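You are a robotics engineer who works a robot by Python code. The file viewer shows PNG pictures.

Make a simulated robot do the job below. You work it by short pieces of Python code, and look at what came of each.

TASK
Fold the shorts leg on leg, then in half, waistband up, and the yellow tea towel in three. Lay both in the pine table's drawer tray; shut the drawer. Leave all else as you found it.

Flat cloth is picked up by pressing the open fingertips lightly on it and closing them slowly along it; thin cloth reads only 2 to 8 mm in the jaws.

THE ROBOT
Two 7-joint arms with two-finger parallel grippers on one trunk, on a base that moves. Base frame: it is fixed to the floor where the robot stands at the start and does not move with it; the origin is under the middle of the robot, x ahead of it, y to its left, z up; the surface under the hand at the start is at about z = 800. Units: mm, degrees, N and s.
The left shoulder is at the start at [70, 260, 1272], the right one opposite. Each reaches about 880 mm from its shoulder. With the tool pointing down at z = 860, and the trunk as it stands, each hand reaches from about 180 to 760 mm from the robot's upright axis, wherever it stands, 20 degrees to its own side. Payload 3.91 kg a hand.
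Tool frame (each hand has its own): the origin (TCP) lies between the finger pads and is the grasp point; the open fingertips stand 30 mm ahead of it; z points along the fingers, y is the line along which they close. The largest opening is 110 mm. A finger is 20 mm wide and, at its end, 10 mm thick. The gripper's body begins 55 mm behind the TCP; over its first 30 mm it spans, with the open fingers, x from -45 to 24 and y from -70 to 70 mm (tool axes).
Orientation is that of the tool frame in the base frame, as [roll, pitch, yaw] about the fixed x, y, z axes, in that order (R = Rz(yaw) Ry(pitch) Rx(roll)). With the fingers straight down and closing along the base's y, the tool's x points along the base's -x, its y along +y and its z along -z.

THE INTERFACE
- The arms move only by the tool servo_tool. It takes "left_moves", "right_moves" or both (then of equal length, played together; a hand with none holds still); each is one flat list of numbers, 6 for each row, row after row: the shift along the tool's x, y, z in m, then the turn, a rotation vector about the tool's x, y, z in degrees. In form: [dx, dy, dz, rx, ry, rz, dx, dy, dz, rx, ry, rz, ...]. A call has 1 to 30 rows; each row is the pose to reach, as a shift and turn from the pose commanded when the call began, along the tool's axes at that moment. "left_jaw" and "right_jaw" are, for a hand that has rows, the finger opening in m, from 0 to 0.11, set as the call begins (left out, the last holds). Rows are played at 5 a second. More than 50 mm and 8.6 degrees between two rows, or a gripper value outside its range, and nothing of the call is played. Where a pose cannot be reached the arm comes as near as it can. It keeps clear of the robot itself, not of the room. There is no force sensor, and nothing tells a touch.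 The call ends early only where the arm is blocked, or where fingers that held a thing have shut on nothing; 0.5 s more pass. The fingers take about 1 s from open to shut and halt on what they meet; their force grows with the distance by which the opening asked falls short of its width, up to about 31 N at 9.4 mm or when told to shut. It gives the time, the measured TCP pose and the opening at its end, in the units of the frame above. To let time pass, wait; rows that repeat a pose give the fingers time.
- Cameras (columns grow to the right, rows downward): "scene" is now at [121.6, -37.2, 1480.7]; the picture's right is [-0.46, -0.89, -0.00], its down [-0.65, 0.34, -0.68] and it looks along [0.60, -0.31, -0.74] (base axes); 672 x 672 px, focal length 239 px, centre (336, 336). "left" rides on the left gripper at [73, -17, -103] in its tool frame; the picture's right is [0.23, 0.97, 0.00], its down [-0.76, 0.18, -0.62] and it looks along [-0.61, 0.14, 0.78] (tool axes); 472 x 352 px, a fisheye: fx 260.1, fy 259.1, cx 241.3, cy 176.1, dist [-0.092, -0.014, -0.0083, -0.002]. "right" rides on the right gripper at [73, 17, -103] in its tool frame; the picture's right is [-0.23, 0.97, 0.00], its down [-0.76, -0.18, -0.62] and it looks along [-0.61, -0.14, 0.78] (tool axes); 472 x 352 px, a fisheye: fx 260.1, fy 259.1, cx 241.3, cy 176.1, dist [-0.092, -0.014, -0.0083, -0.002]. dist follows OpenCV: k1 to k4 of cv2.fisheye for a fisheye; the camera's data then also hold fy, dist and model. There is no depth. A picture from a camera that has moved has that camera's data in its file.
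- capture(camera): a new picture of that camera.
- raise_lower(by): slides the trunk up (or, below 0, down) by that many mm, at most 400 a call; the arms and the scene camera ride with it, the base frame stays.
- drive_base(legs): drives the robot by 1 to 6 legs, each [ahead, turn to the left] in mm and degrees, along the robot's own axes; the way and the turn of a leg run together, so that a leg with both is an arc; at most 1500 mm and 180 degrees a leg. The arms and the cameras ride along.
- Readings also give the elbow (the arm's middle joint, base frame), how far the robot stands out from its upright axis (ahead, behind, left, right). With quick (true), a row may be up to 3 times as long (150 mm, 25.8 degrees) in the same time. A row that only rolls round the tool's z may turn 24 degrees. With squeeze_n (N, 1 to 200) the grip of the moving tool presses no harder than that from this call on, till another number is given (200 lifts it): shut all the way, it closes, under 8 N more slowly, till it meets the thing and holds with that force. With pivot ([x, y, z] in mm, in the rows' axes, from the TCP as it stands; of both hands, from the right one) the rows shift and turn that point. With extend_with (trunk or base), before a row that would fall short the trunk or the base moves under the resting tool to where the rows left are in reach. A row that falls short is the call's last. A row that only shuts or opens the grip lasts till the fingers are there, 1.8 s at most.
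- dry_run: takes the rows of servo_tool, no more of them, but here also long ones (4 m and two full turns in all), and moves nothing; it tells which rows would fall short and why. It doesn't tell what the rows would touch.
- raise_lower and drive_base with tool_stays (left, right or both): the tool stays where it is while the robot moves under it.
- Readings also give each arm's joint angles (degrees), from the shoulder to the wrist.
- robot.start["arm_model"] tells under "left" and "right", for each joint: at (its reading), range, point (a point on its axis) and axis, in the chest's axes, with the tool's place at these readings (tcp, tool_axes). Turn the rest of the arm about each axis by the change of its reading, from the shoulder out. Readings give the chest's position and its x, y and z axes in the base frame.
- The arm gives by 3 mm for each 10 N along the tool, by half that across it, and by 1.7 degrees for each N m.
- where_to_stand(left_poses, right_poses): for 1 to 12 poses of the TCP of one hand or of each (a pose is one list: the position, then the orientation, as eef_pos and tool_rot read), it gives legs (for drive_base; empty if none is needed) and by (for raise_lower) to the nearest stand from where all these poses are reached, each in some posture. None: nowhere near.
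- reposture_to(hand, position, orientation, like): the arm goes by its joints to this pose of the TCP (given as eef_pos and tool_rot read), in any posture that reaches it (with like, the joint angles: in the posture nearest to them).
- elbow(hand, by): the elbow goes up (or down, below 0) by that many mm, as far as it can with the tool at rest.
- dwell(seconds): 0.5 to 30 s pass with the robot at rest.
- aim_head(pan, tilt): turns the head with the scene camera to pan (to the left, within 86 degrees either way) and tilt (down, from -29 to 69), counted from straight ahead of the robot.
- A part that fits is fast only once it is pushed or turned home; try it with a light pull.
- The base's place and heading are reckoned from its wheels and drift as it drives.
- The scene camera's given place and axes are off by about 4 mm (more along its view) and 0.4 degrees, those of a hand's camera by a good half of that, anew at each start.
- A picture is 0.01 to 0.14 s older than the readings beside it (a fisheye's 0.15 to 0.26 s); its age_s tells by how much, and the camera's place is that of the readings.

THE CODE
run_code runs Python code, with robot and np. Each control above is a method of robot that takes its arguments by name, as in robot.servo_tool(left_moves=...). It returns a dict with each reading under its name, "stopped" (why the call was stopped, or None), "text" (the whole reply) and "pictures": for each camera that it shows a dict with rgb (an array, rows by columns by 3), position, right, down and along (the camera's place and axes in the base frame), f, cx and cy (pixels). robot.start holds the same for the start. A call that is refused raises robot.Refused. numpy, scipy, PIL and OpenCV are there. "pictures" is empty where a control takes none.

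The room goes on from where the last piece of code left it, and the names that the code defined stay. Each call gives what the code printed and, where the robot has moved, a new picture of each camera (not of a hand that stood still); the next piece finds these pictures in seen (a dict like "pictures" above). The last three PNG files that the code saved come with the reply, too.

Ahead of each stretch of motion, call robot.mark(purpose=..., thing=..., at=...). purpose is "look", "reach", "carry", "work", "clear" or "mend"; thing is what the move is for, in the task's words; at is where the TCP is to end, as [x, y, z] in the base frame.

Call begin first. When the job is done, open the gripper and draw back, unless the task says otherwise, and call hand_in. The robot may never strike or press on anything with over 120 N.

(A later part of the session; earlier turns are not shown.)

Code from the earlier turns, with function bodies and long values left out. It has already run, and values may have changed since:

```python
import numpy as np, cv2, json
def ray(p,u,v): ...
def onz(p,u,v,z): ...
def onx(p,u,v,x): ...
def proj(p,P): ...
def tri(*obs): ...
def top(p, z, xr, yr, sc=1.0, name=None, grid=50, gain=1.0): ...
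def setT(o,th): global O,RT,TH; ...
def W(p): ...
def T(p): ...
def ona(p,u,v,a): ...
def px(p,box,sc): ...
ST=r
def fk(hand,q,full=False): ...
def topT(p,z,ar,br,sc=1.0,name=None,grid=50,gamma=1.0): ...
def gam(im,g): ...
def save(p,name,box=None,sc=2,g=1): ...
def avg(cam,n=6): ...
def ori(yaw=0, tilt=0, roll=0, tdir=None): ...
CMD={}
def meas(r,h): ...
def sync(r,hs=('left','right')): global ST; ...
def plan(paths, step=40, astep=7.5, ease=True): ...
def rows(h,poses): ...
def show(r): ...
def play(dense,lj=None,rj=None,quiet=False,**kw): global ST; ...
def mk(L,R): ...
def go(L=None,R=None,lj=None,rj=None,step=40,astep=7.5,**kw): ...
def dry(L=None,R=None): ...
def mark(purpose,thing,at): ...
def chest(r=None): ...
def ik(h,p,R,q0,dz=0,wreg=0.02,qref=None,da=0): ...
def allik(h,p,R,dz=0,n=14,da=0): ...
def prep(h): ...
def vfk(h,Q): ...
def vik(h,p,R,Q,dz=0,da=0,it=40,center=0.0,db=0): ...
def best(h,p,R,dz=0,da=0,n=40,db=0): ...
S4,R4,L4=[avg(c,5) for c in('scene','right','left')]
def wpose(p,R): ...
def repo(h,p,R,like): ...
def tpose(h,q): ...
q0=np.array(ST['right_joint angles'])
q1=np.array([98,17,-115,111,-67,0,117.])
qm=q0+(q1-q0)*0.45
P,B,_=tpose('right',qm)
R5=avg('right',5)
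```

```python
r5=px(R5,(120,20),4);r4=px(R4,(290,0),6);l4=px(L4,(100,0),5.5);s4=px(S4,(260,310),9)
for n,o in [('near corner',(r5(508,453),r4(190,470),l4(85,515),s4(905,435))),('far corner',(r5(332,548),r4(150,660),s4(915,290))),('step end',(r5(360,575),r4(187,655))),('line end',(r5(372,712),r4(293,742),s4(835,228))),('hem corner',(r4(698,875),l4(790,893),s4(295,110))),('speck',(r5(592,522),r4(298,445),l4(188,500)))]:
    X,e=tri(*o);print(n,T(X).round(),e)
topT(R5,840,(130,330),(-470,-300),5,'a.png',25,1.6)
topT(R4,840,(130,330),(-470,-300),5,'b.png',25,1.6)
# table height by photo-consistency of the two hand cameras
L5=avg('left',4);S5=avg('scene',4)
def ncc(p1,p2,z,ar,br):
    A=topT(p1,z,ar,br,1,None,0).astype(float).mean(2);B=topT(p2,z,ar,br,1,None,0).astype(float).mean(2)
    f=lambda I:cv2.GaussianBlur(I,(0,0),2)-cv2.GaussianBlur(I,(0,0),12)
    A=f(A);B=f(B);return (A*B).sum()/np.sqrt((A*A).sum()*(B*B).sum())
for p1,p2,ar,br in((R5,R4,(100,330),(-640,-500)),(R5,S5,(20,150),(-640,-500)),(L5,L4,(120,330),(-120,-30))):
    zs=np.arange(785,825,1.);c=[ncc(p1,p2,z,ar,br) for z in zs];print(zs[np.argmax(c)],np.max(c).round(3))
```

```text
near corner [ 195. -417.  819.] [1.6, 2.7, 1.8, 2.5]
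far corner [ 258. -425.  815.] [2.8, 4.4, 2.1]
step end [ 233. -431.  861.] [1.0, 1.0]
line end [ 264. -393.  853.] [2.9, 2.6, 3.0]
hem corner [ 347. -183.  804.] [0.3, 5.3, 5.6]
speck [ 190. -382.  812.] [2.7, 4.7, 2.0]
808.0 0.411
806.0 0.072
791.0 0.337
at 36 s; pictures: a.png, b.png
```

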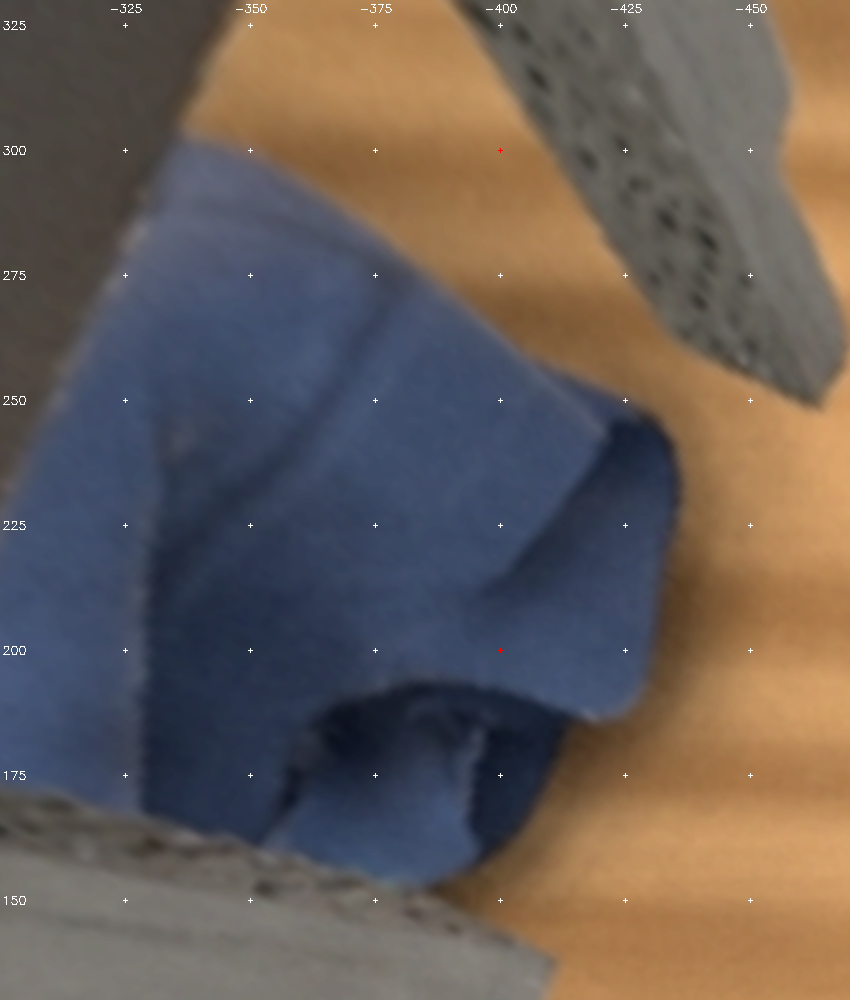

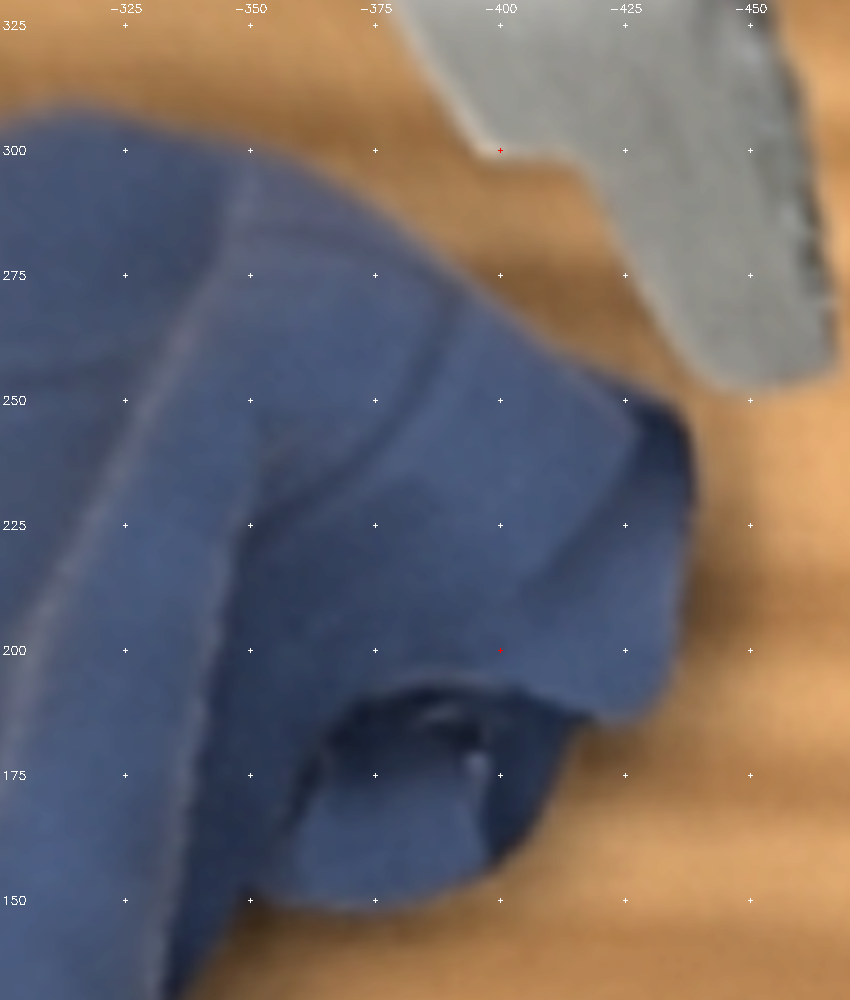

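```python
dry(R=[([222,-416,890],ori(85)),([222,-416,840],None),([215,-416,1000],None),([200,-400,1330],ori(75,45))]);
mark("reach","shorts",[222,-416,840])
r=go(R=[([222,-416,895],ori(85)),([222,-416,840],None)],rj=88,step=[30,20])
def hold(hs,n=1): return {h:[CMD[h]]*n for h in hs}
def jaw(l=None,r=None,n=1,**kw):
    hs=[h for h,v in(('left',l),('right',r)) if v is not None]
    return play(hold(hs,n),l,r,**kw)
r=jaw(r=0)
```

```text
every row is in reach
  left [ 199.8 -109.9  985.1] err [-0.2  0.7 -0.1] 0.1 w 69.9 q [105, 30, -120, 109, -65, 6, 87] elb [ 106.   85. 1347.]
  right [ 222.  -416.2  839.6] err [ 0.  -0.2 -0.4] 0.5 w 88.2 q [86, 4, -121, 81, -59, 0, 82] elb [ 147. -601. 1227.]
  t 37.7 chest z 1271.6 stopped None
  left [ 199.8 -109.8  985.2] err [-0.2  0.8  0. ] 0.1 w 69.9 q [105, 30, -120, 109, -65, 6, 87] elb [ 106.   85. 1347.]
  right [ 221.9 -416.2  840. ] err [-0.1 -0.2  0. ] 0.5 w 6.1 q [86, 4, -120, 81, -59, 0, 82] elb [ 147. -602. 1227.]
  t 42.9 chest z 1271.6 stopped None
at 43 s; pictures: scene, right
```

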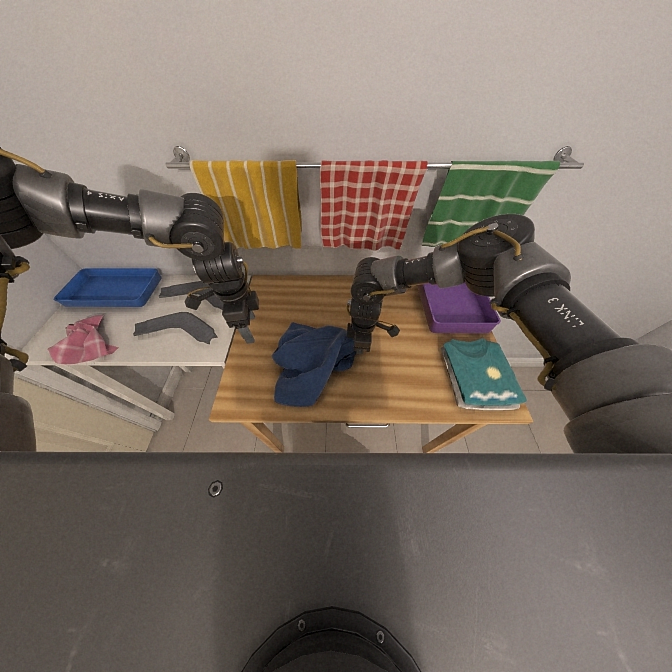

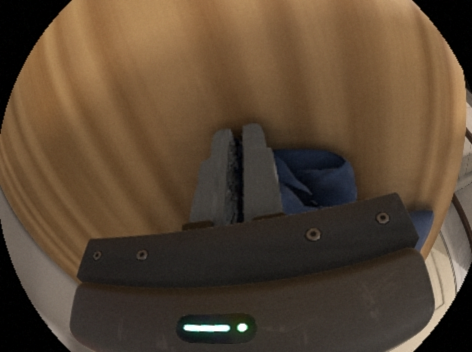

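```python
mark("work","shorts",[200,-390,1330])
r=go(R=[([218,-400,1000],None),([200,-390,1330],ori(75,45))],step=30)
robot.dwell(seconds=0.8)
S6,L6,R6=avg('scene',3),avg('left',3),avg('right',3)
save(S6,'a.png',(250,130,450,420),4,1.8)
```

```text
left [ 200.  -109.9  985.1] err [-0.   0.8 -0.1] 0.1 w 69.9 q [105, 30, -120, 109, -65, 5, 87] elb [ 106.   85. 1348.]
  right [ 197.3 -388.7 1330. ] err [-2.7  1.3  0. ] 0.5 w 4.9 q [118, 33, -80, 108, -58, 22, 110] elb [  63. -779. 1433.]
  t 48.6 chest z 1272.3 stopped None
at 55 s; pictures: scene, right, a.png
```

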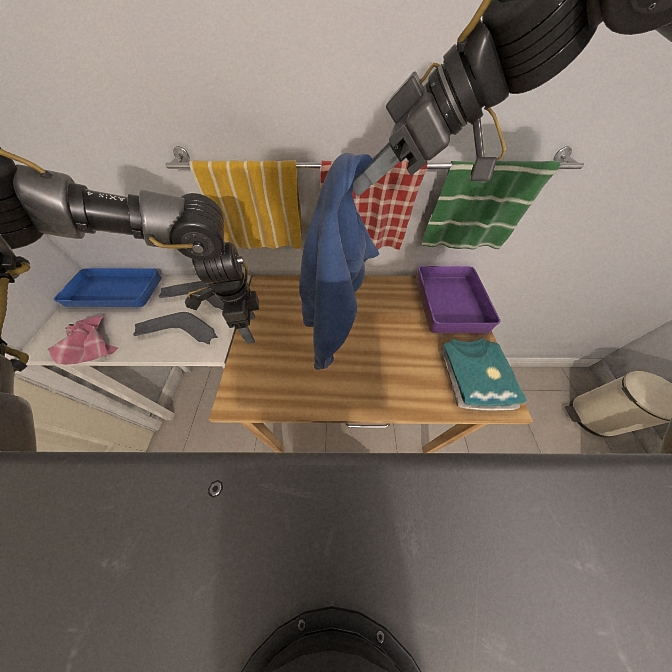

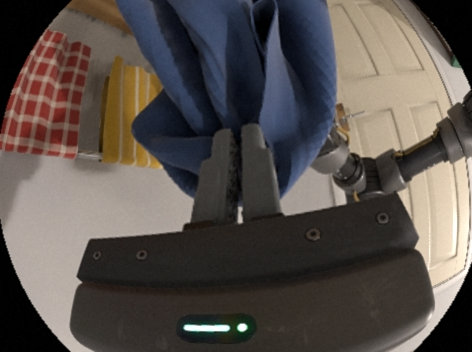

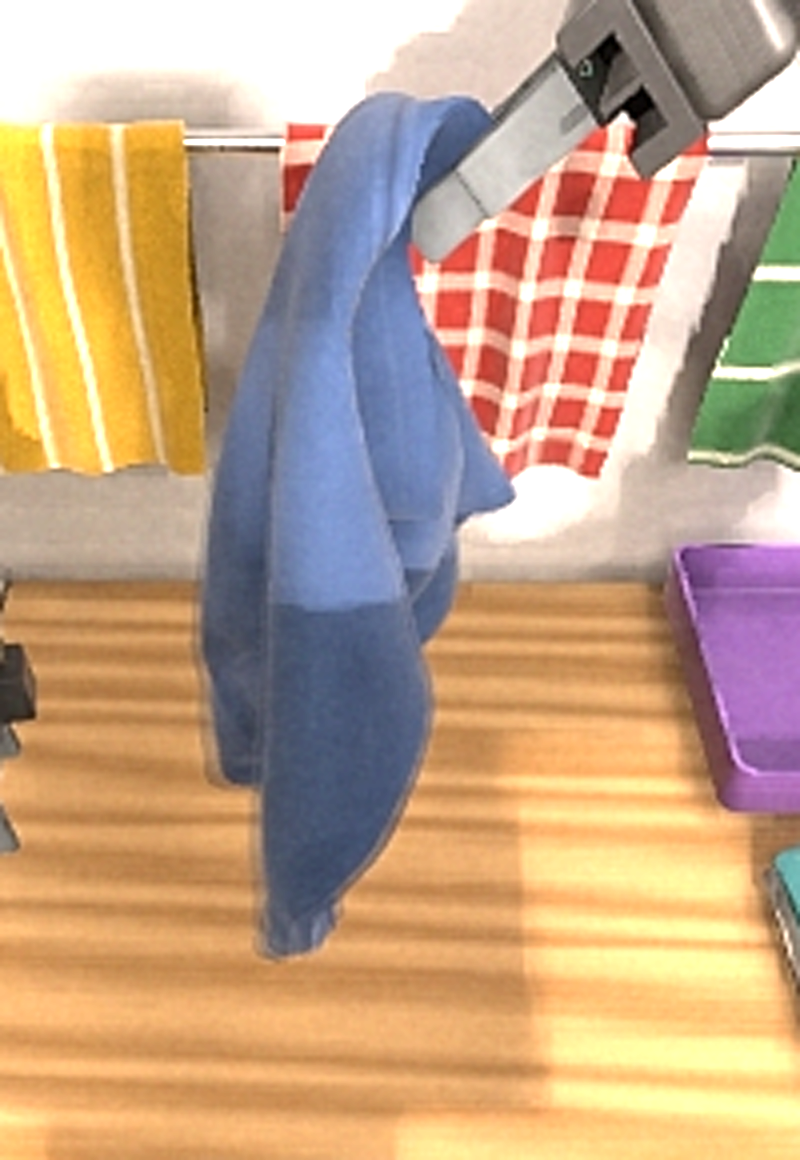

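```python
R6=robot.capture(camera='right')['pictures']['right'];S6=robot.capture(camera='scene')['pictures']['scene'];L6=robot.capture(camera='left')['pictures']['left']
save(R6,'a.png',(90,0,370,230),4.2,1.8)
save(S6,'b.png',(280,140,400,380),5,1.5)
save(L6,'c.png',None,2,1.5)
```

```text
at 55 s; pictures: a.png, b.png, c.png
```

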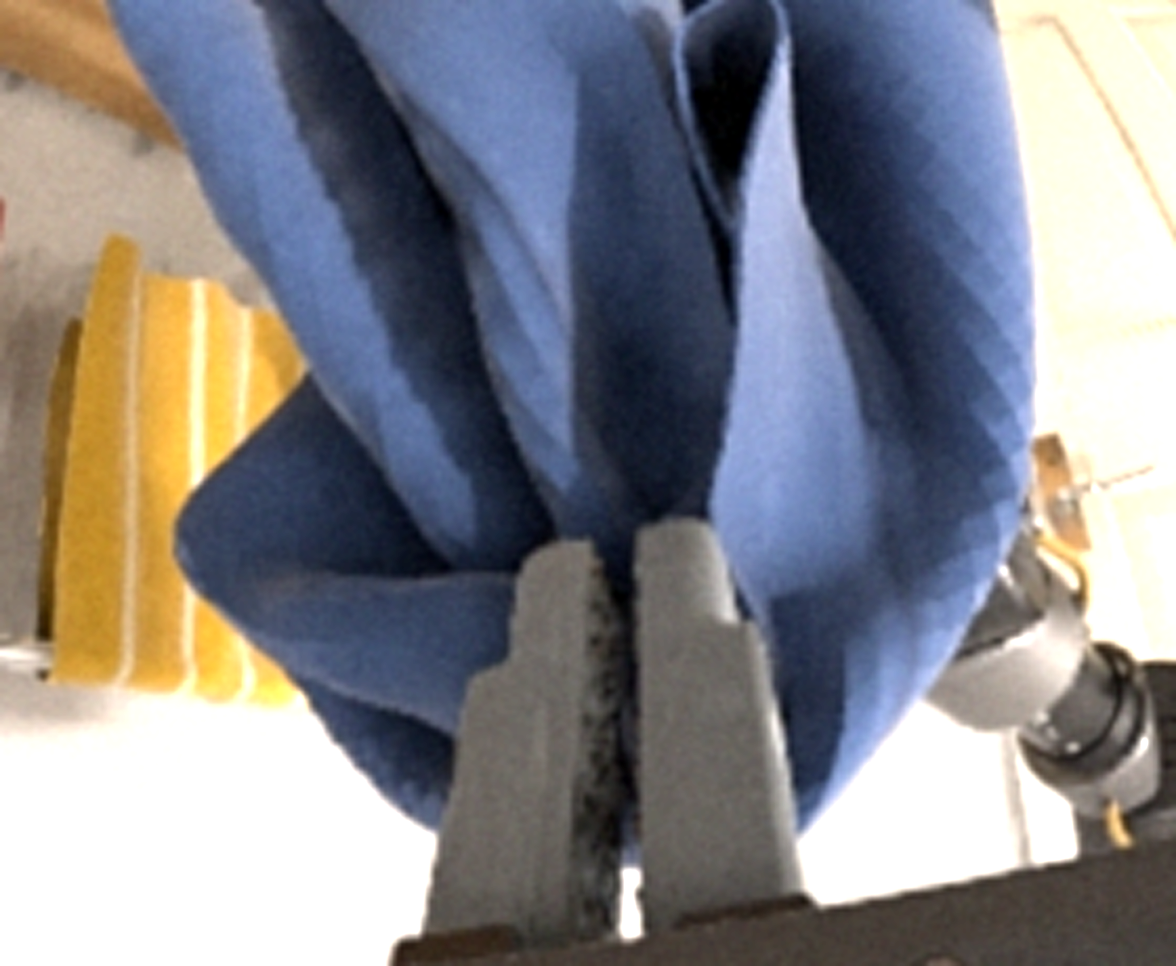

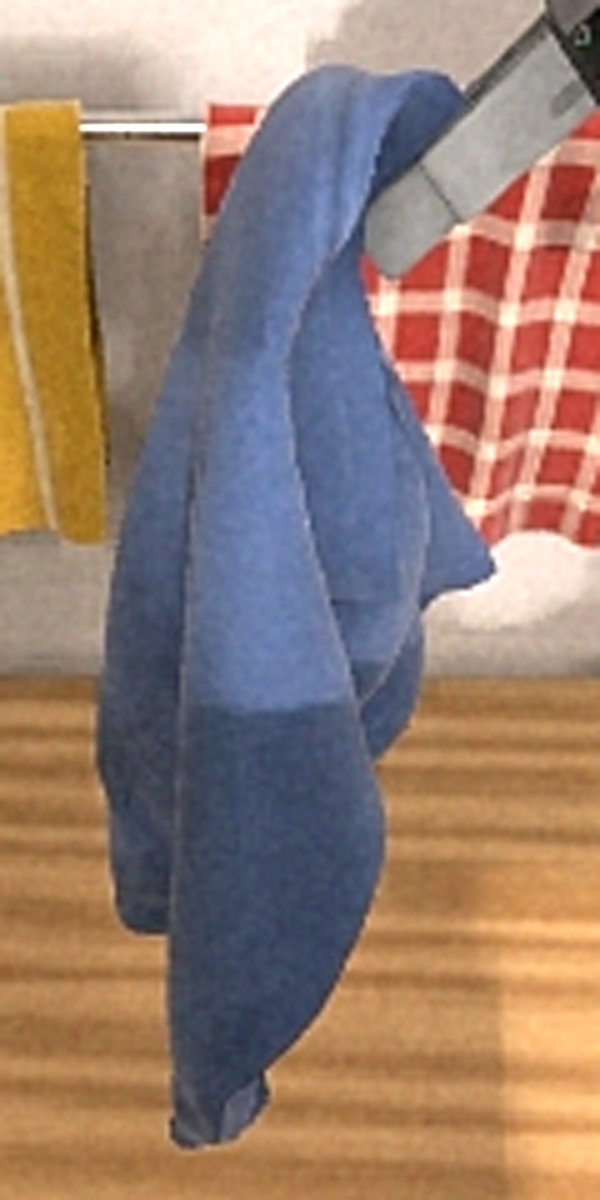

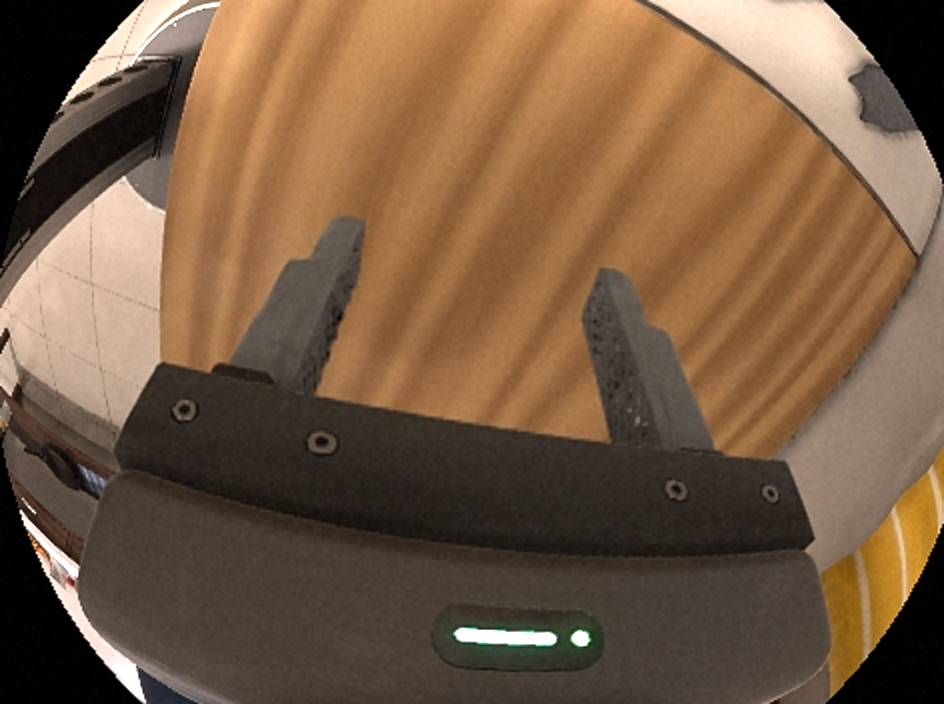

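```python
r6=px(R6,(90,0),4.2);s6=px(S6,(280,140),5)
X,e=tri(r6(178,535),s6(495,572));print('far',T(X).round(),e)
for q in [(745,0),(735,210),(715,480)]:
    o,d=ray(*r6(*q));print(q,[ (T(o+d*t).round().tolist(),((proj(S6,o+d*t)-[280,140])*5).round().tolist()) for t in (120,150,180,210,240)])
for q in [(200,1140),(140,930),(380,830)]:
    o,d=ray(*s6(*q));print(q,[T(o+d*t).round().tolist() for t in (400,500,600,700,750)])
print(T(S6['position']),T(R6['position']))
```

```text
far [ 202. -420. 1263.] [55.2, 55.2]
(745, 0) [([160.0, -422.0, 1265.0], [551.0, 461.0]), ([163.0, -402.0, 1243.0], [473.0, 521.0]), ([165.0, -381.0, 1221.0], [403.0, 575.0]), ([167.0, -361.0, 1199.0], [339.0, 624.0]), ([169.0, -340.0, 1178.0], [280.0, 668.0])]
(735, 210) [([171.0, -408.0, 1284.0], [509.0, 381.0]), ([176.0, -383.0, 1267.0], [420.0, 427.0]), ([181.0, -359.0, 1250.0], [339.0, 468.0]), ([186.0, -335.0, 1233.0], [265.0, 507.0]), ([191.0, -311.0, 1216.0], [196.0, 542.0])]
(715, 480) [([183.0, -396.0, 1310.0], [479.0, 266.0]), ([191.0, -369.0, 1300.0], [380.0, 291.0]), ([199.0, -342.0, 1289.0], [287.0, 314.0]), ([207.0, -315.0, 1279.0], [201.0, 336.0]), ([215.0, -288.0, 1268.0], [121.0, 356.0])]
(200, 1140) [[8.0, -312.0, 1117.0], [54.0, -306.0, 1028.0], [100.0, -299.0, 940.0], [146.0, -293.0, 851.0], [169.0, -289.0, 807.0]]
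(140, 930) [[66.0, -293.0, 1156.0], [127.0, -281.0, 1077.0], [187.0, -269.0, 998.0], [248.0, -258.0, 919.0], [278.0, -252.0, 880.0]]
(380, 830) [[92.0, -372.0, 1176.0], [159.0, -381.0, 1102.0], [226.0, -389.0, 1028.0], [293.0, -397.0, 955.0], [327.0, -401.0, 918.0]]
[-175.68680325 -338.995866   1471.1       ] [ 151.29604975 -504.40222574 1351.7       ]
at 55 s; pictures: none, as the robot has not moved
```

```python
dry(R=[([230,-400,1350],ori(20,45))]);
dry(R=[([240,-400,1350],ori(10,55))]);
dry(L=[([170,-170,1230],ori(-65,50))]);
dry(L=[([170,-170,1230],ori(-65,50))],R=[([240,-400,1350],ori(15,55))]);
```

```text
every row is in reach
right hand would fall short: row 1 (row 1: joint 5, 7 at its end (1 is at the shoulder); short by 3.0 mm and 9.0 degrees; another posture of the arm reaches the last pose; with extend_with the robot looks for a place from which the rows are in reach)
every row is in reach
right hand would fall short: row 1 (row 1: joint 5, 7 at its end (1 is at the shoulder); short by 1.0 mm and 4.0 degrees; another posture of the arm reaches the last pose; with extend_with the robot looks for a place from which the rows are in reach)
at 55 s; pictures: scene
```

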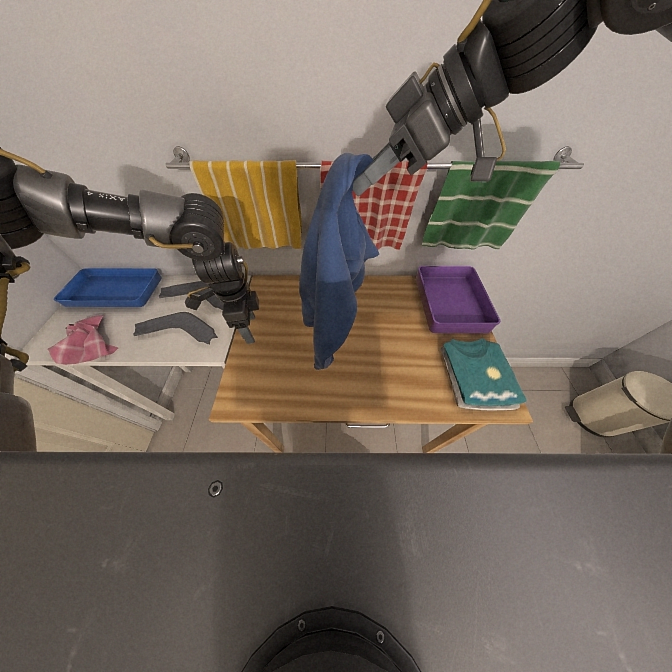

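```python
mark("reach","shorts' waist corner",[160,-170,1220])
r=go(L=[([160,-170,1220],ori(-65,50))],R=[([230,-400,1350],ori(22,45))],step=25,astep=5)
robot.dwell(seconds=1.5)
def caps(): return [robot.capture(camera=c)['pictures'][c] for c in('scene','left','right')]
S7,L7,R7=caps()
save(S7,'a.png',(270,120,430,380),4.4,1.6)
save(L7,'b.png',(100,0,380,230),4,1.9)
save(R7,'c.png',(90,0,370,230),4,1.7)
```

```text
left [ 159.9 -168.7 1219.5] err [-0.1  1.3 -0.5] 0.2 w 69.9 q [116, 59, -97, 133, -43, 8, 111] elb [ -28.  229. 1367.]
  right [ 227.2 -397.5 1350. ] err [-2.8  2.5  0. ] 0.4 w 4.9 q [136, 20, -94, 113, -71, 1, 167] elb [  24. -702. 1534.]
  t 58.1 chest z 1271.5 stopped None
at 62 s; pictures: scene, right, left, a.png, b.png, c.png
```

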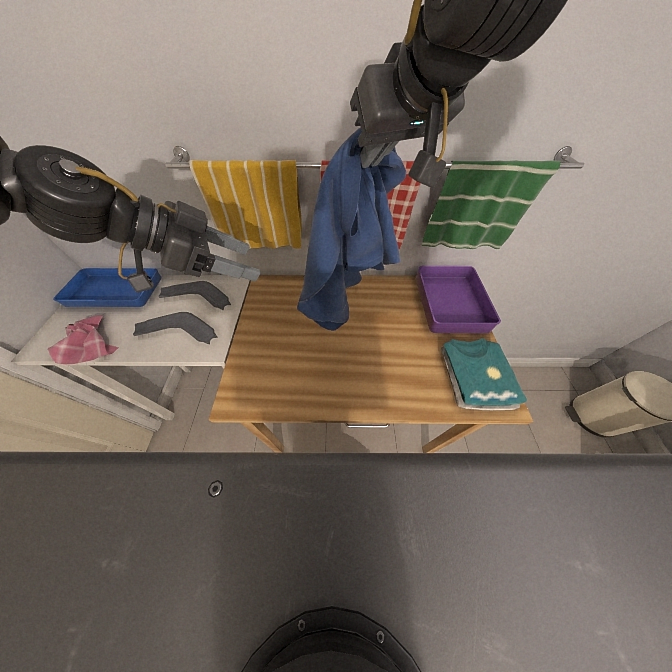

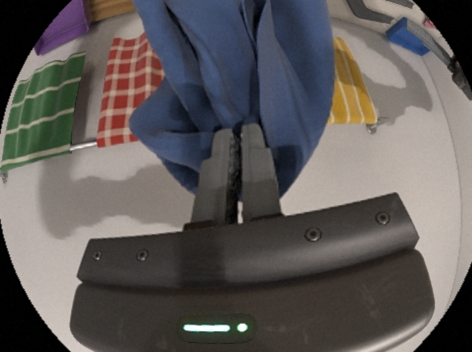

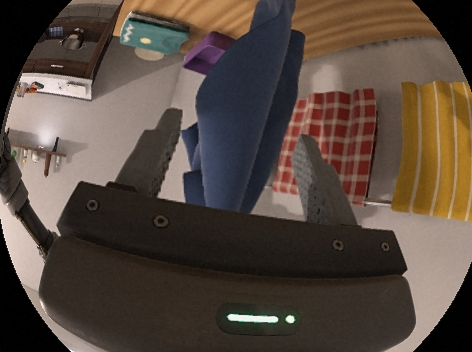

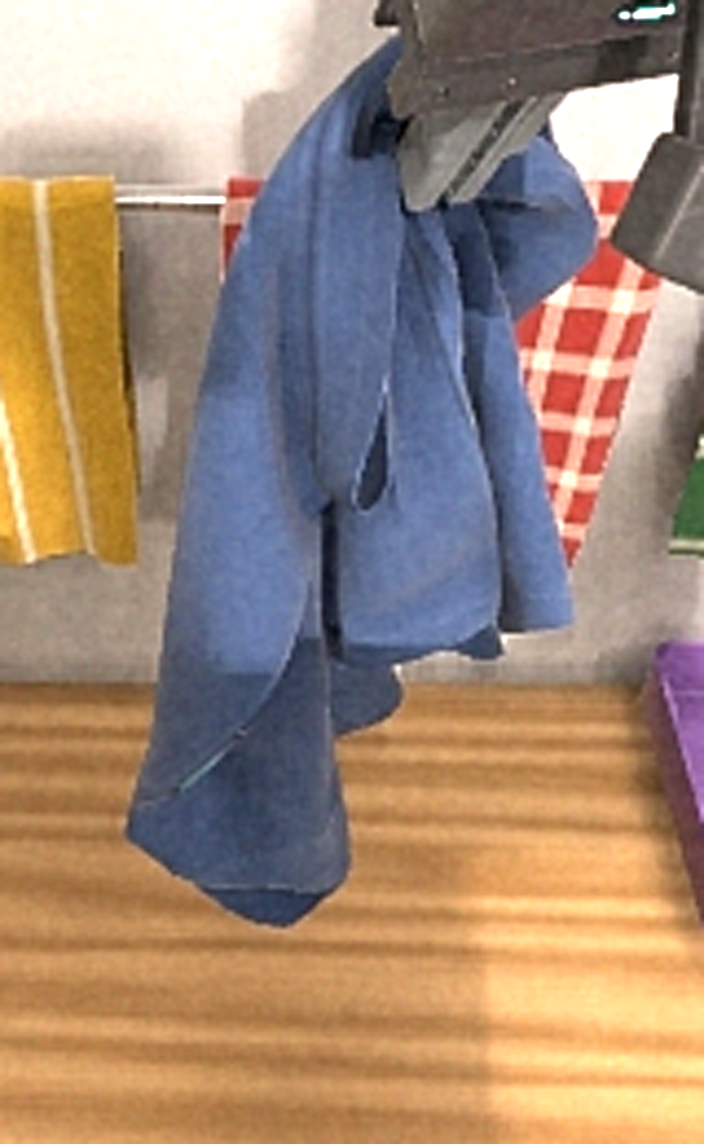

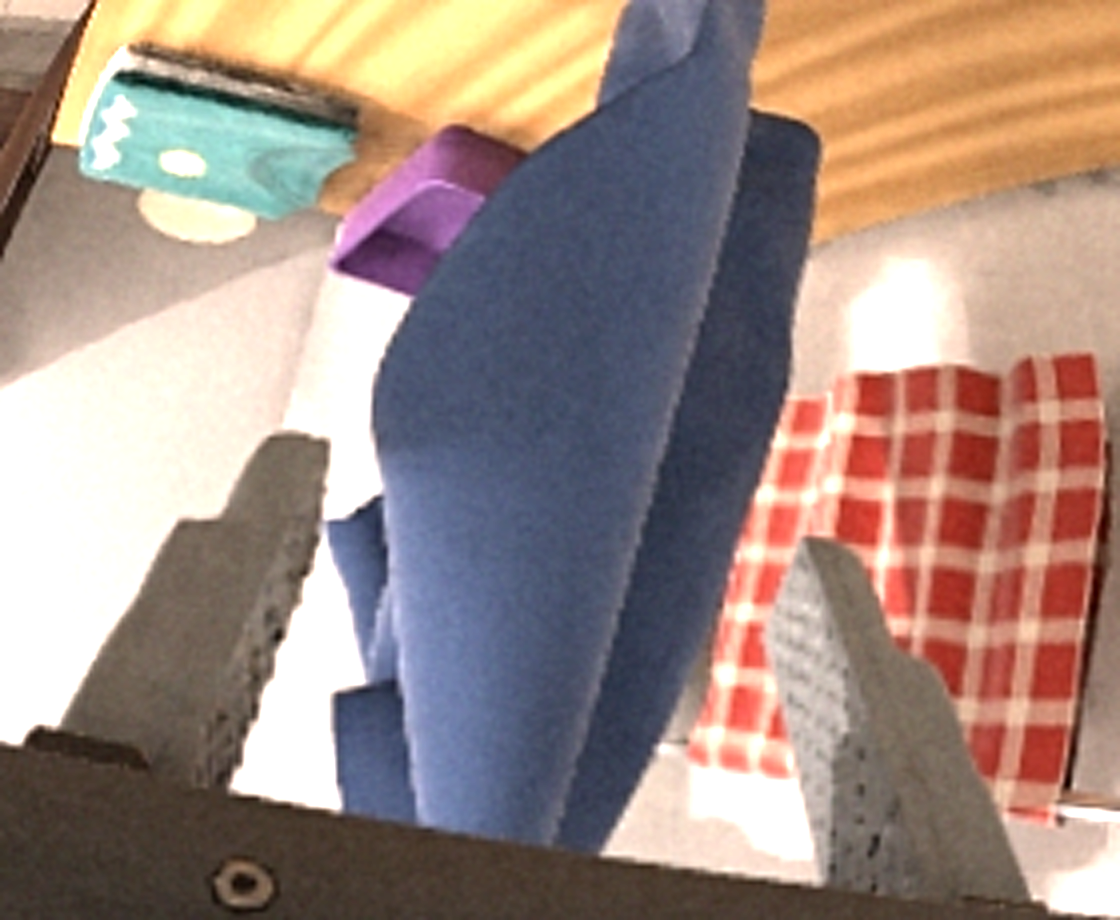

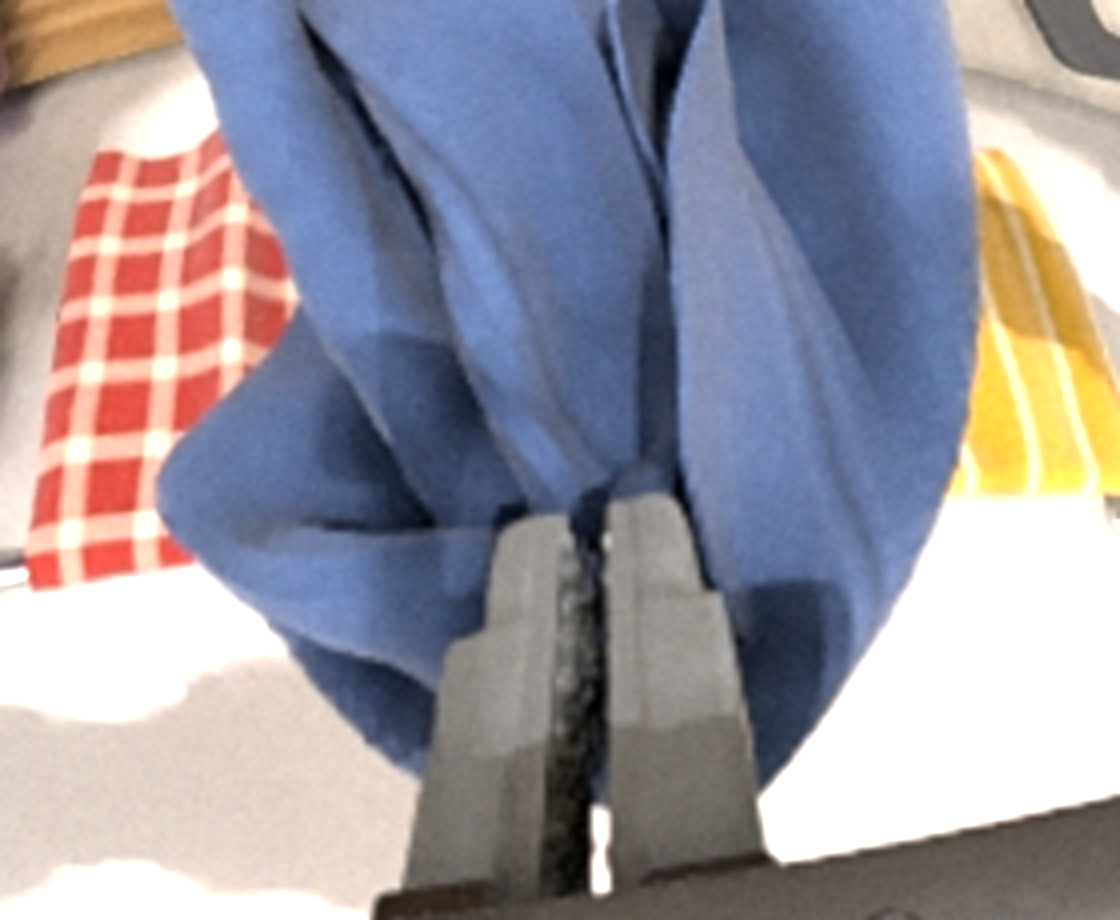

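```python
s7=px(S7,(270,120),4.4);l7=px(L7,(100,0),4);r7=px(R7,(90,0),4)
for n,o in [('corner',(s7(368,510),l7(335,692))),('corner2',(s7(325,503),l7(395,682))),('end a',(s7(573,625),l7(328,522))),('end b',(s7(500,655),l7(328,522))),('loop top',(s7(387,380),r7(663,185))),('hem',(s7(125,830),l7(600,105))),('hem2',(s7(400,700),l7(815,130))),('fold',(s7(598,230),r7(160,485)))]:
    X,e=tri(*o);print(n,T(X).round(),e)
save(S7,'a.png',(325,170,410,280),10,1.7)
```

```text
corner [ 207. -371. 1227.] [1.5, 1.5]
corner2 [ 221. -354. 1221.] [2.1, 2.1]
end a [ 226. -470. 1157.] [1.8, 1.8]
end b [ 211. -434. 1159.] [3.7, 3.7]
loop top [ 233. -375. 1270.] [3.2, 3.2]
hem [ 192. -254. 1064.] [5.4, 5.4]
hem2 [ 437. -419.  888.] [29.9, 29.9]
fold [ 312. -466. 1287.] [0.7, 0.7]
at 62 s; pictures: a.png
```

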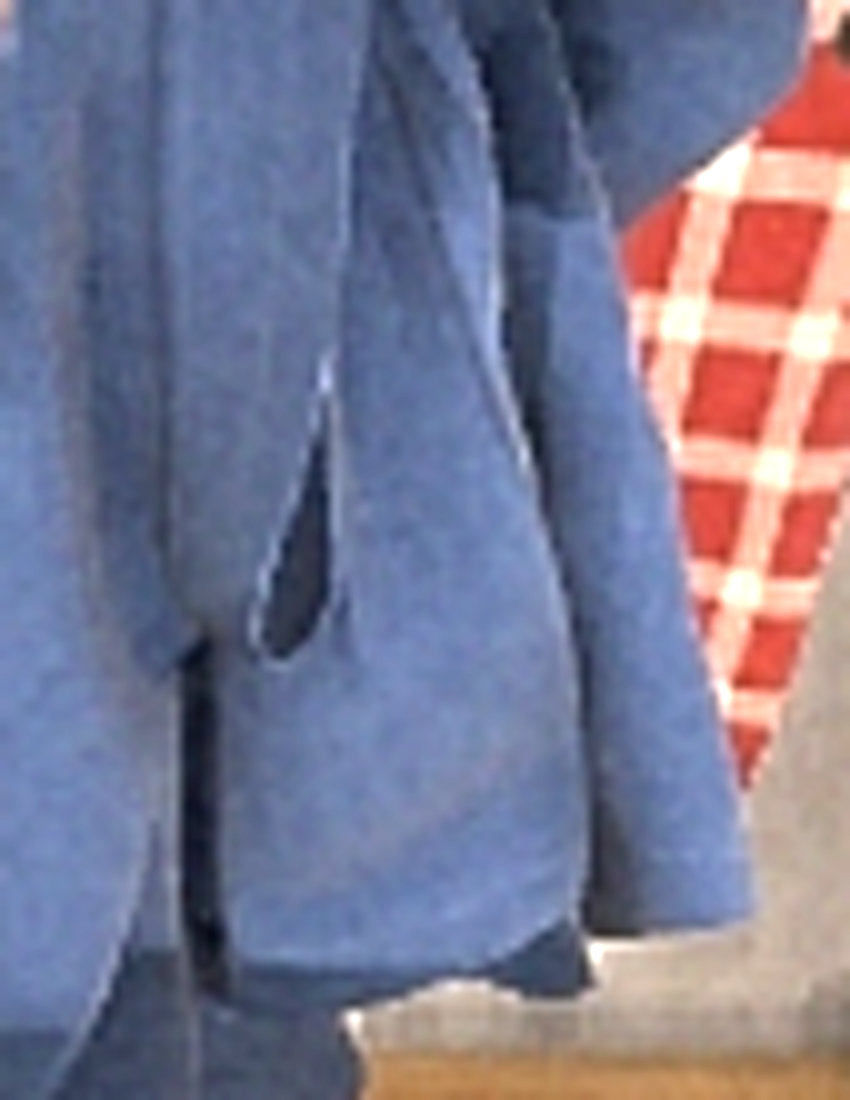

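```python
def dryq(L=None,R=None):
    args={}
    for h,w in mk(L,R).items():
        cur=CMD[h];ps=[]
        for p,Rr in w:
            cur=(cur[0] if p is None else np.array(p,float),cur[1] if Rr is None else Rr);ps.append(cur)
        args[h+'_moves']=rows(h,ps)
    return robot.dry_run(**args)['text'][:170]
for yaw,tilt in((10,80),(0,80),(-10,80),(0,100),(-20,70),(0,60)):
    print(yaw,tilt,dryq(L=[([220,-230,1225],ori(yaw,tilt)),([305,-250,1235],None)]))
    x=best('left',[305,-250,1235],ori(yaw,tilt));print('    ',None if x is None else (x[0].round(),round(x[1]),x[2].round()))
for p,yaw,tilt in(([320,-290,1350],10,45),([320,-290,1350],0,45),([330,-350,1350],0,45),([330,-350,1350],-15,45),([330,-400,1350],-15,30)):
    print(p,yaw,tilt,dryq(R=[(p,ori(yaw,tilt))]))
```

```text
10 80 left hand would fall short: row 1, 2 (row 1: joint 4 at its end (1 is at the shoulder); short by 58.0 mm and 54.0 degrees; another posture of the arm reaches the last pos
     (array([  76.,   20.,  -75.,  120.,   -3., -109.,   80.]), 6, array([ 130.,   19., 1192.]))
0 80 left hand would fall short: row 1, 2 (row 1: joint 4 at its end (1 is at the shoulder); short by 51.0 mm and 42.0 degrees; another posture of the arm reaches the last pos
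     (array([ 69.,  22., -65., 123.,  -7., -99.,  74.]), 16, array([ 113.,   39., 1153.]))
-10 80 left hand would fall short: row 1, 2 (row 1: joint 3, 4 at its end (1 is at the shoulder); short by 39.0 mm and 29.0 degrees; another posture of the arm reaches the last 
     (array([ 76.,  26., -86., 125.,  53., -88.,  32.]), 19, array([ 116.,   58., 1188.]))
0 100 left hand would fall short: row 1, 2 (row 1: joint 4 at its end (1 is at the shoulder); short by 59.0 mm and 55.0 degrees; another posture of the arm reaches the last pos
     (array([ 34.,  -7., -43., 121.,  63., -42., -37.]), 16, array([  -1., -145.,  974.]))
-20 70 left hand would fall short: row 1 (row 1: joint 3, 7 at its end (1 is at the shoulder); short by 3.0 mm and 2.0 degrees; another posture of the arm reaches the last pose;
     (array([ 46.,  -1., -30., 124.,  39., -96., -19.]), 19, array([  60., -103., 1026.]))
0 60 left hand would fall short: row 1, 2 (row 1: joint 3, 7 at its end (1 is at the shoulder); short by 29.0 mm and 22.0 degrees; another posture of the arm reaches the last 
     (array([ 133.,    6., -122.,  116.,  -66.,  -30., -161.]), 11, array([  60.,  -68., 1519.]))
[320, -290, 1350] 10 45 every row is in reach
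[320, -290, 1350] 0 45 every row is in reach
[330, -350, 1350] 0 45 every row is in reach
[330, -350, 1350] -15 45 right hand would fall short: row 1 (row 1: joint 5, 7 at its end (1 is at the shoulder); short by 66.0 mm and 23.0 degrees; another posture of the arm reaches the last po
[330, -400, 1350] -15 30 every row is in reach
at 62 s; pictures: scene
```

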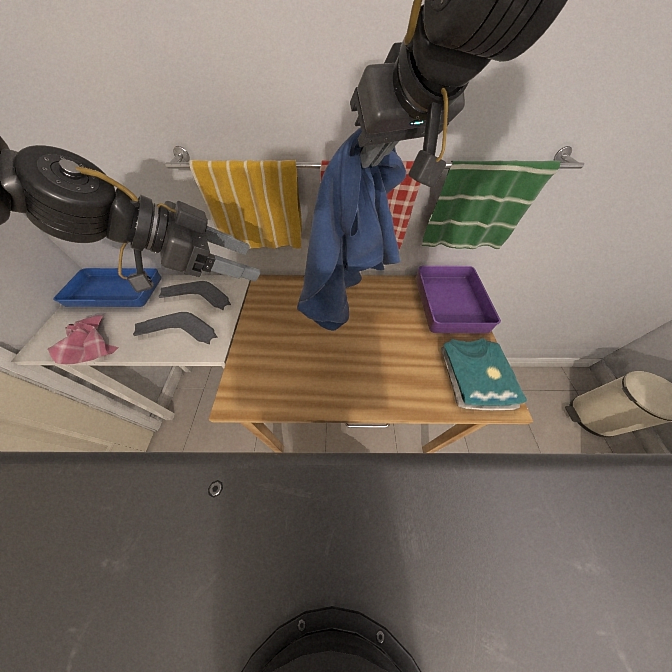

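```python
for p in([300,-400,1350],[330,-370,1330]):
  for yaw in(-15,-30,-45,-60):
    for tilt,td in((30,None),(15,None),(0,None),(30,40),(45,10)):
        t=dryq(R=[(p,ori(yaw,tilt,tdir=td))])
        print(p,yaw,tilt,td,'OK' if t.startswith('every') else t[38:130])
for yaw,tilt in((-20,80),(-30,80),(-40,80),(-30,100),(-20,100),(-30,65)):
    R_=ori(yaw,tilt);g=np.array([285,-370,1225.])
    print(yaw,tilt,dryq(L=[(g-R_[:,2]*90,R_),(g,None)]))
```

```text
[300, -400, 1350] -15 30 None w 1: joint 5, 7 at its end (1 is at the shoulder); short by 26.0 mm and 16.0 degrees; anothe
[300, -400, 1350] -15 15 None OK
[300, -400, 1350] -15 0 None w 1: joint 3 at its end (1 is at the shoulder); short by 6.0 mm and 4.0 degrees; another pos
[300, -400, 1350] -15 30 40 w 1: joint 5, 7 at its end (1 is at the shoulder); short by 10.0 mm and 8.0 degrees; another
[300, -400, 1350] -15 45 10 w 1: joint 5, 7 at its end (1 is at the shoulder); short by 42.0 mm and 22.0 degrees; anothe
[300, -400, 1350] -30 30 None w 1: joint 5, 7 at its end (1 is at the shoulder); short by 50.0 mm and 41.0 degrees; anothe
[300, -400, 1350] -30 15 None w 1: joint 5, 7 at its end (1 is at the shoulder); short by 42.0 mm and 37.0 degrees; anothe
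[300, -400, 1350] -30 0 None w 1: joint 3, 7 at its end (1 is at the shoulder); short by 6.0 mm and 5.0 degrees; another 
[300, -400, 1350] -30 30 40 w 1: joint 5, 7 at its end (1 is at the shoulder); short by 45.0 mm and 39.0 degrees; anothe
[300, -400, 1350] -30 45 10 w 1: joint 5, 7 at its end (1 is at the shoulder); short by 53.0 mm and 39.0 degrees; anothe
[300, -400, 1350] -45 30 None w 1: joint 5, 7 at its end (1 is at the shoulder); short by 56.0 mm and 57.0 degrees; the la
[300, -400, 1350] -45 15 None w 1: joint 5, 7 at its end (1 is at the shoulder); short by 54.0 mm and 58.0 degrees; the la
[300, -400, 1350] -45 0 None w 1: joint 5, 7 at its end (1 is at the shoulder); short by 51.0 mm and 59.0 degrees; anothe
[300, -400, 1350] -45 30 40 w 1: joint 5, 7 at its end (1 is at the shoulder); short by 53.0 mm and 57.0 degrees; anothe
[300, -400, 1350] -45 45 10 w 1: joint 5, 7 at its end (1 is at the shoulder); short by 59.0 mm and 55.0 degrees; anothe
[300, -400, 1350] -60 30 None w 1: joint 5, 7 at its end (1 is at the shoulder); short by 61.0 mm and 73.0 degrees; no cle
[300, -400, 1350] -60 15 None w 1: joint 5, 7 at its end (1 is at the shoulder); short by 59.0 mm and 75.0 degrees; the la
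[300, -400, 1350] -60 0 None w 1: joint 5, 7 at its end (1 is at the shoulder); short by 58.0 mm and 78.0 degrees; anothe
[300, -400, 1350] -60 30 40 w 1: joint 5, 7 at its end (1 is at the shoulder); short by 59.0 mm and 75.0 degrees; anothe
[300, -400, 1350] -60 45 10 w 1: joint 5, 7 at its end (1 is at the shoulder); short by 61.0 mm and 70.0 degrees; anothe
[330, -370, 1330] -15 30 None OK
[330, -370, 1330] -15 15 None w 1: the arm would meet the robot's body; short by 3.0 mm and 1.0 degrees; the last pose is 
[330, -370, 1330] -15 0 None w 1: the arm can't take that pose from this posture; short by 18.0 mm and 10.0 degrees; the 
[330, -370, 1330] -15 30 40 OK
[330, -370, 1330] -15 45 10 w 1: joint 5, 7 at its end (1 is at the shoulder); short by 61.0 mm and 21.0 degrees; anothe
[330, -370, 1330] -30 30 None w 1: joint 5, 7 at its end (1 is at the shoulder); short by 74.0 mm and 39.0 degrees; the la
[330, -370, 1330] -30 15 None w 1: the arm would meet the robot's body; short by 11.0 mm and 6.0 degrees; the last pose is
[330, -370, 1330] -30 0 None w 1: the arm would meet the robot's body; short by 19.0 mm and 12.0 degrees; the last pose i
[330, -370, 1330] -30 30 40 w 1: joint 5, 7 at its end (1 is at the shoulder); short by 64.0 mm and 36.0 degrees; anothe
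[330, -370, 1330] -30 45 10 w 1: joint 5, 7 at its end (1 is at the shoulder); short by 81.0 mm and 38.0 degrees; anothe
[330, -370, 1330] -45 30 None w 1: joint 5, 7 at its end (1 is at the shoulder); short by 88.0 mm and 57.0 degrees; no cle
[330, -370, 1330] -45 15 None w 1: joint 5, 7 at its end (1 is at the shoulder); short by 81.0 mm and 56.0 degrees; the la
[330, -370, 1330] -45 0 None w 1: joint 5, 7 at its end (1 is at the shoulder); short by 73.0 mm and 56.0 degrees; the la
[330, -370, 1330] -45 30 40 w 1: joint 5, 7 at its end (1 is at the shoulder); short by 81.0 mm and 56.0 degrees; anothe
[330, -370, 1330] -45 45 10 w 1: joint 5, 7 at its end (1 is at the shoulder); short by 88.0 mm and 54.0 degrees; anothe
[330, -370, 1330] -60 30 None w 1: joint 5, 7 at its end (1 is at the shoulder); short by 93.0 mm and 73.0 degrees; no cle
[330, -370, 1330] -60 15 None w 1: joint 5, 7 at its end (1 is at the shoulder); short by 91.0 mm and 75.0 degrees; the la
[330, -370, 1330] -60 0 None w 1: joint 5, 7 at its end (1 is at the shoulder); short by 86.0 mm and 76.0 degrees; the la
[330, -370, 1330] -60 30 40 w 1: joint 5, 7 at its end (1 is at the shoulder); short by 90.0 mm and 74.0 degrees; anothe
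[330, -370, 1330] -60 45 10 w 1: joint 5, 7 at its end (1 is at the shoulder); short by 92.0 mm and 69.0 degrees; anothe
-20 80 left hand would fall short: row 1, 2 (row 1: joint 3, 7 at its end (1 is at the shoulder); short by 40.0 mm and 13.0 degrees; another posture of the arm reaches the last 
-30 80 every row is in reach
-40 80 every row is in reach
-30 100 every row is in reach
-20 100 left hand would fall short: row 1 (row 1: joint 4 at its end (1 is at the shoulder); short by 94.0 mm and 36.0 degrees; another posture of the arm reaches the last pose; 
-30 65 left hand would fall short: row 1 (row 1: joint 7 at its end (1 is at the shoulder); short by 10.0 mm and 2.0 degrees; another posture of the arm reaches the last pose; w
at 62 s; pictures: scene
```

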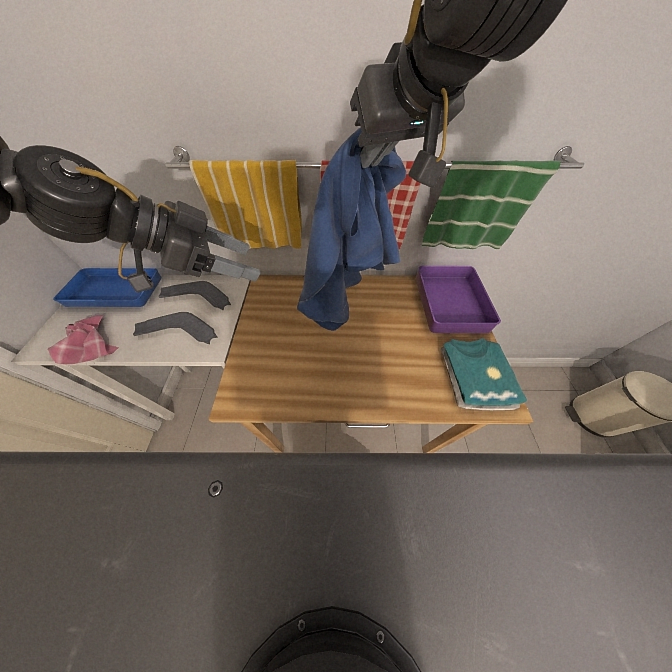

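```python
Lp=[([215,-265,1205],ori(-32,82))];Rp=[([330,-370,1330],ori(-15,30))]
t=dryq(L=Lp,R=Rp);print(t)
if t.startswith('every'):
    mark("reach","shorts' waist corner",Lp[0][0])
    r=go(L=Lp,R=Rp,lj=56,step=15,astep=4)
    robot.dwell(seconds=1.5)
    S8,L8,R8=caps()
    save(S8,'a.png',(270,130,410,330),5.5,1.6)
    save(L8,'b.png',(100,0,380,230),4,1.9)
    save(R8,'c.png',(90,0,370,230),4,1.7)
```

```text
every row is in reach
  left [ 215.1 -263.5 1204.4] err [ 0.1  1.5 -0.6] 0.3 w 55.9 q [80, 41, -83, 140, -14, -68, 96] elb [  74.  144. 1220.]
  right [ 328.  -367.3 1329.8] err [-2.   2.7 -0.2] 0.5 w 4.9 q [135, -9, -115, 62, -80, 23, 171] elb [  43. -515. 1522.]
  t 65.0 chest z 1271.5 stopped None
at 70 s; pictures: scene, right, left, a.png, b.png, c.png
```

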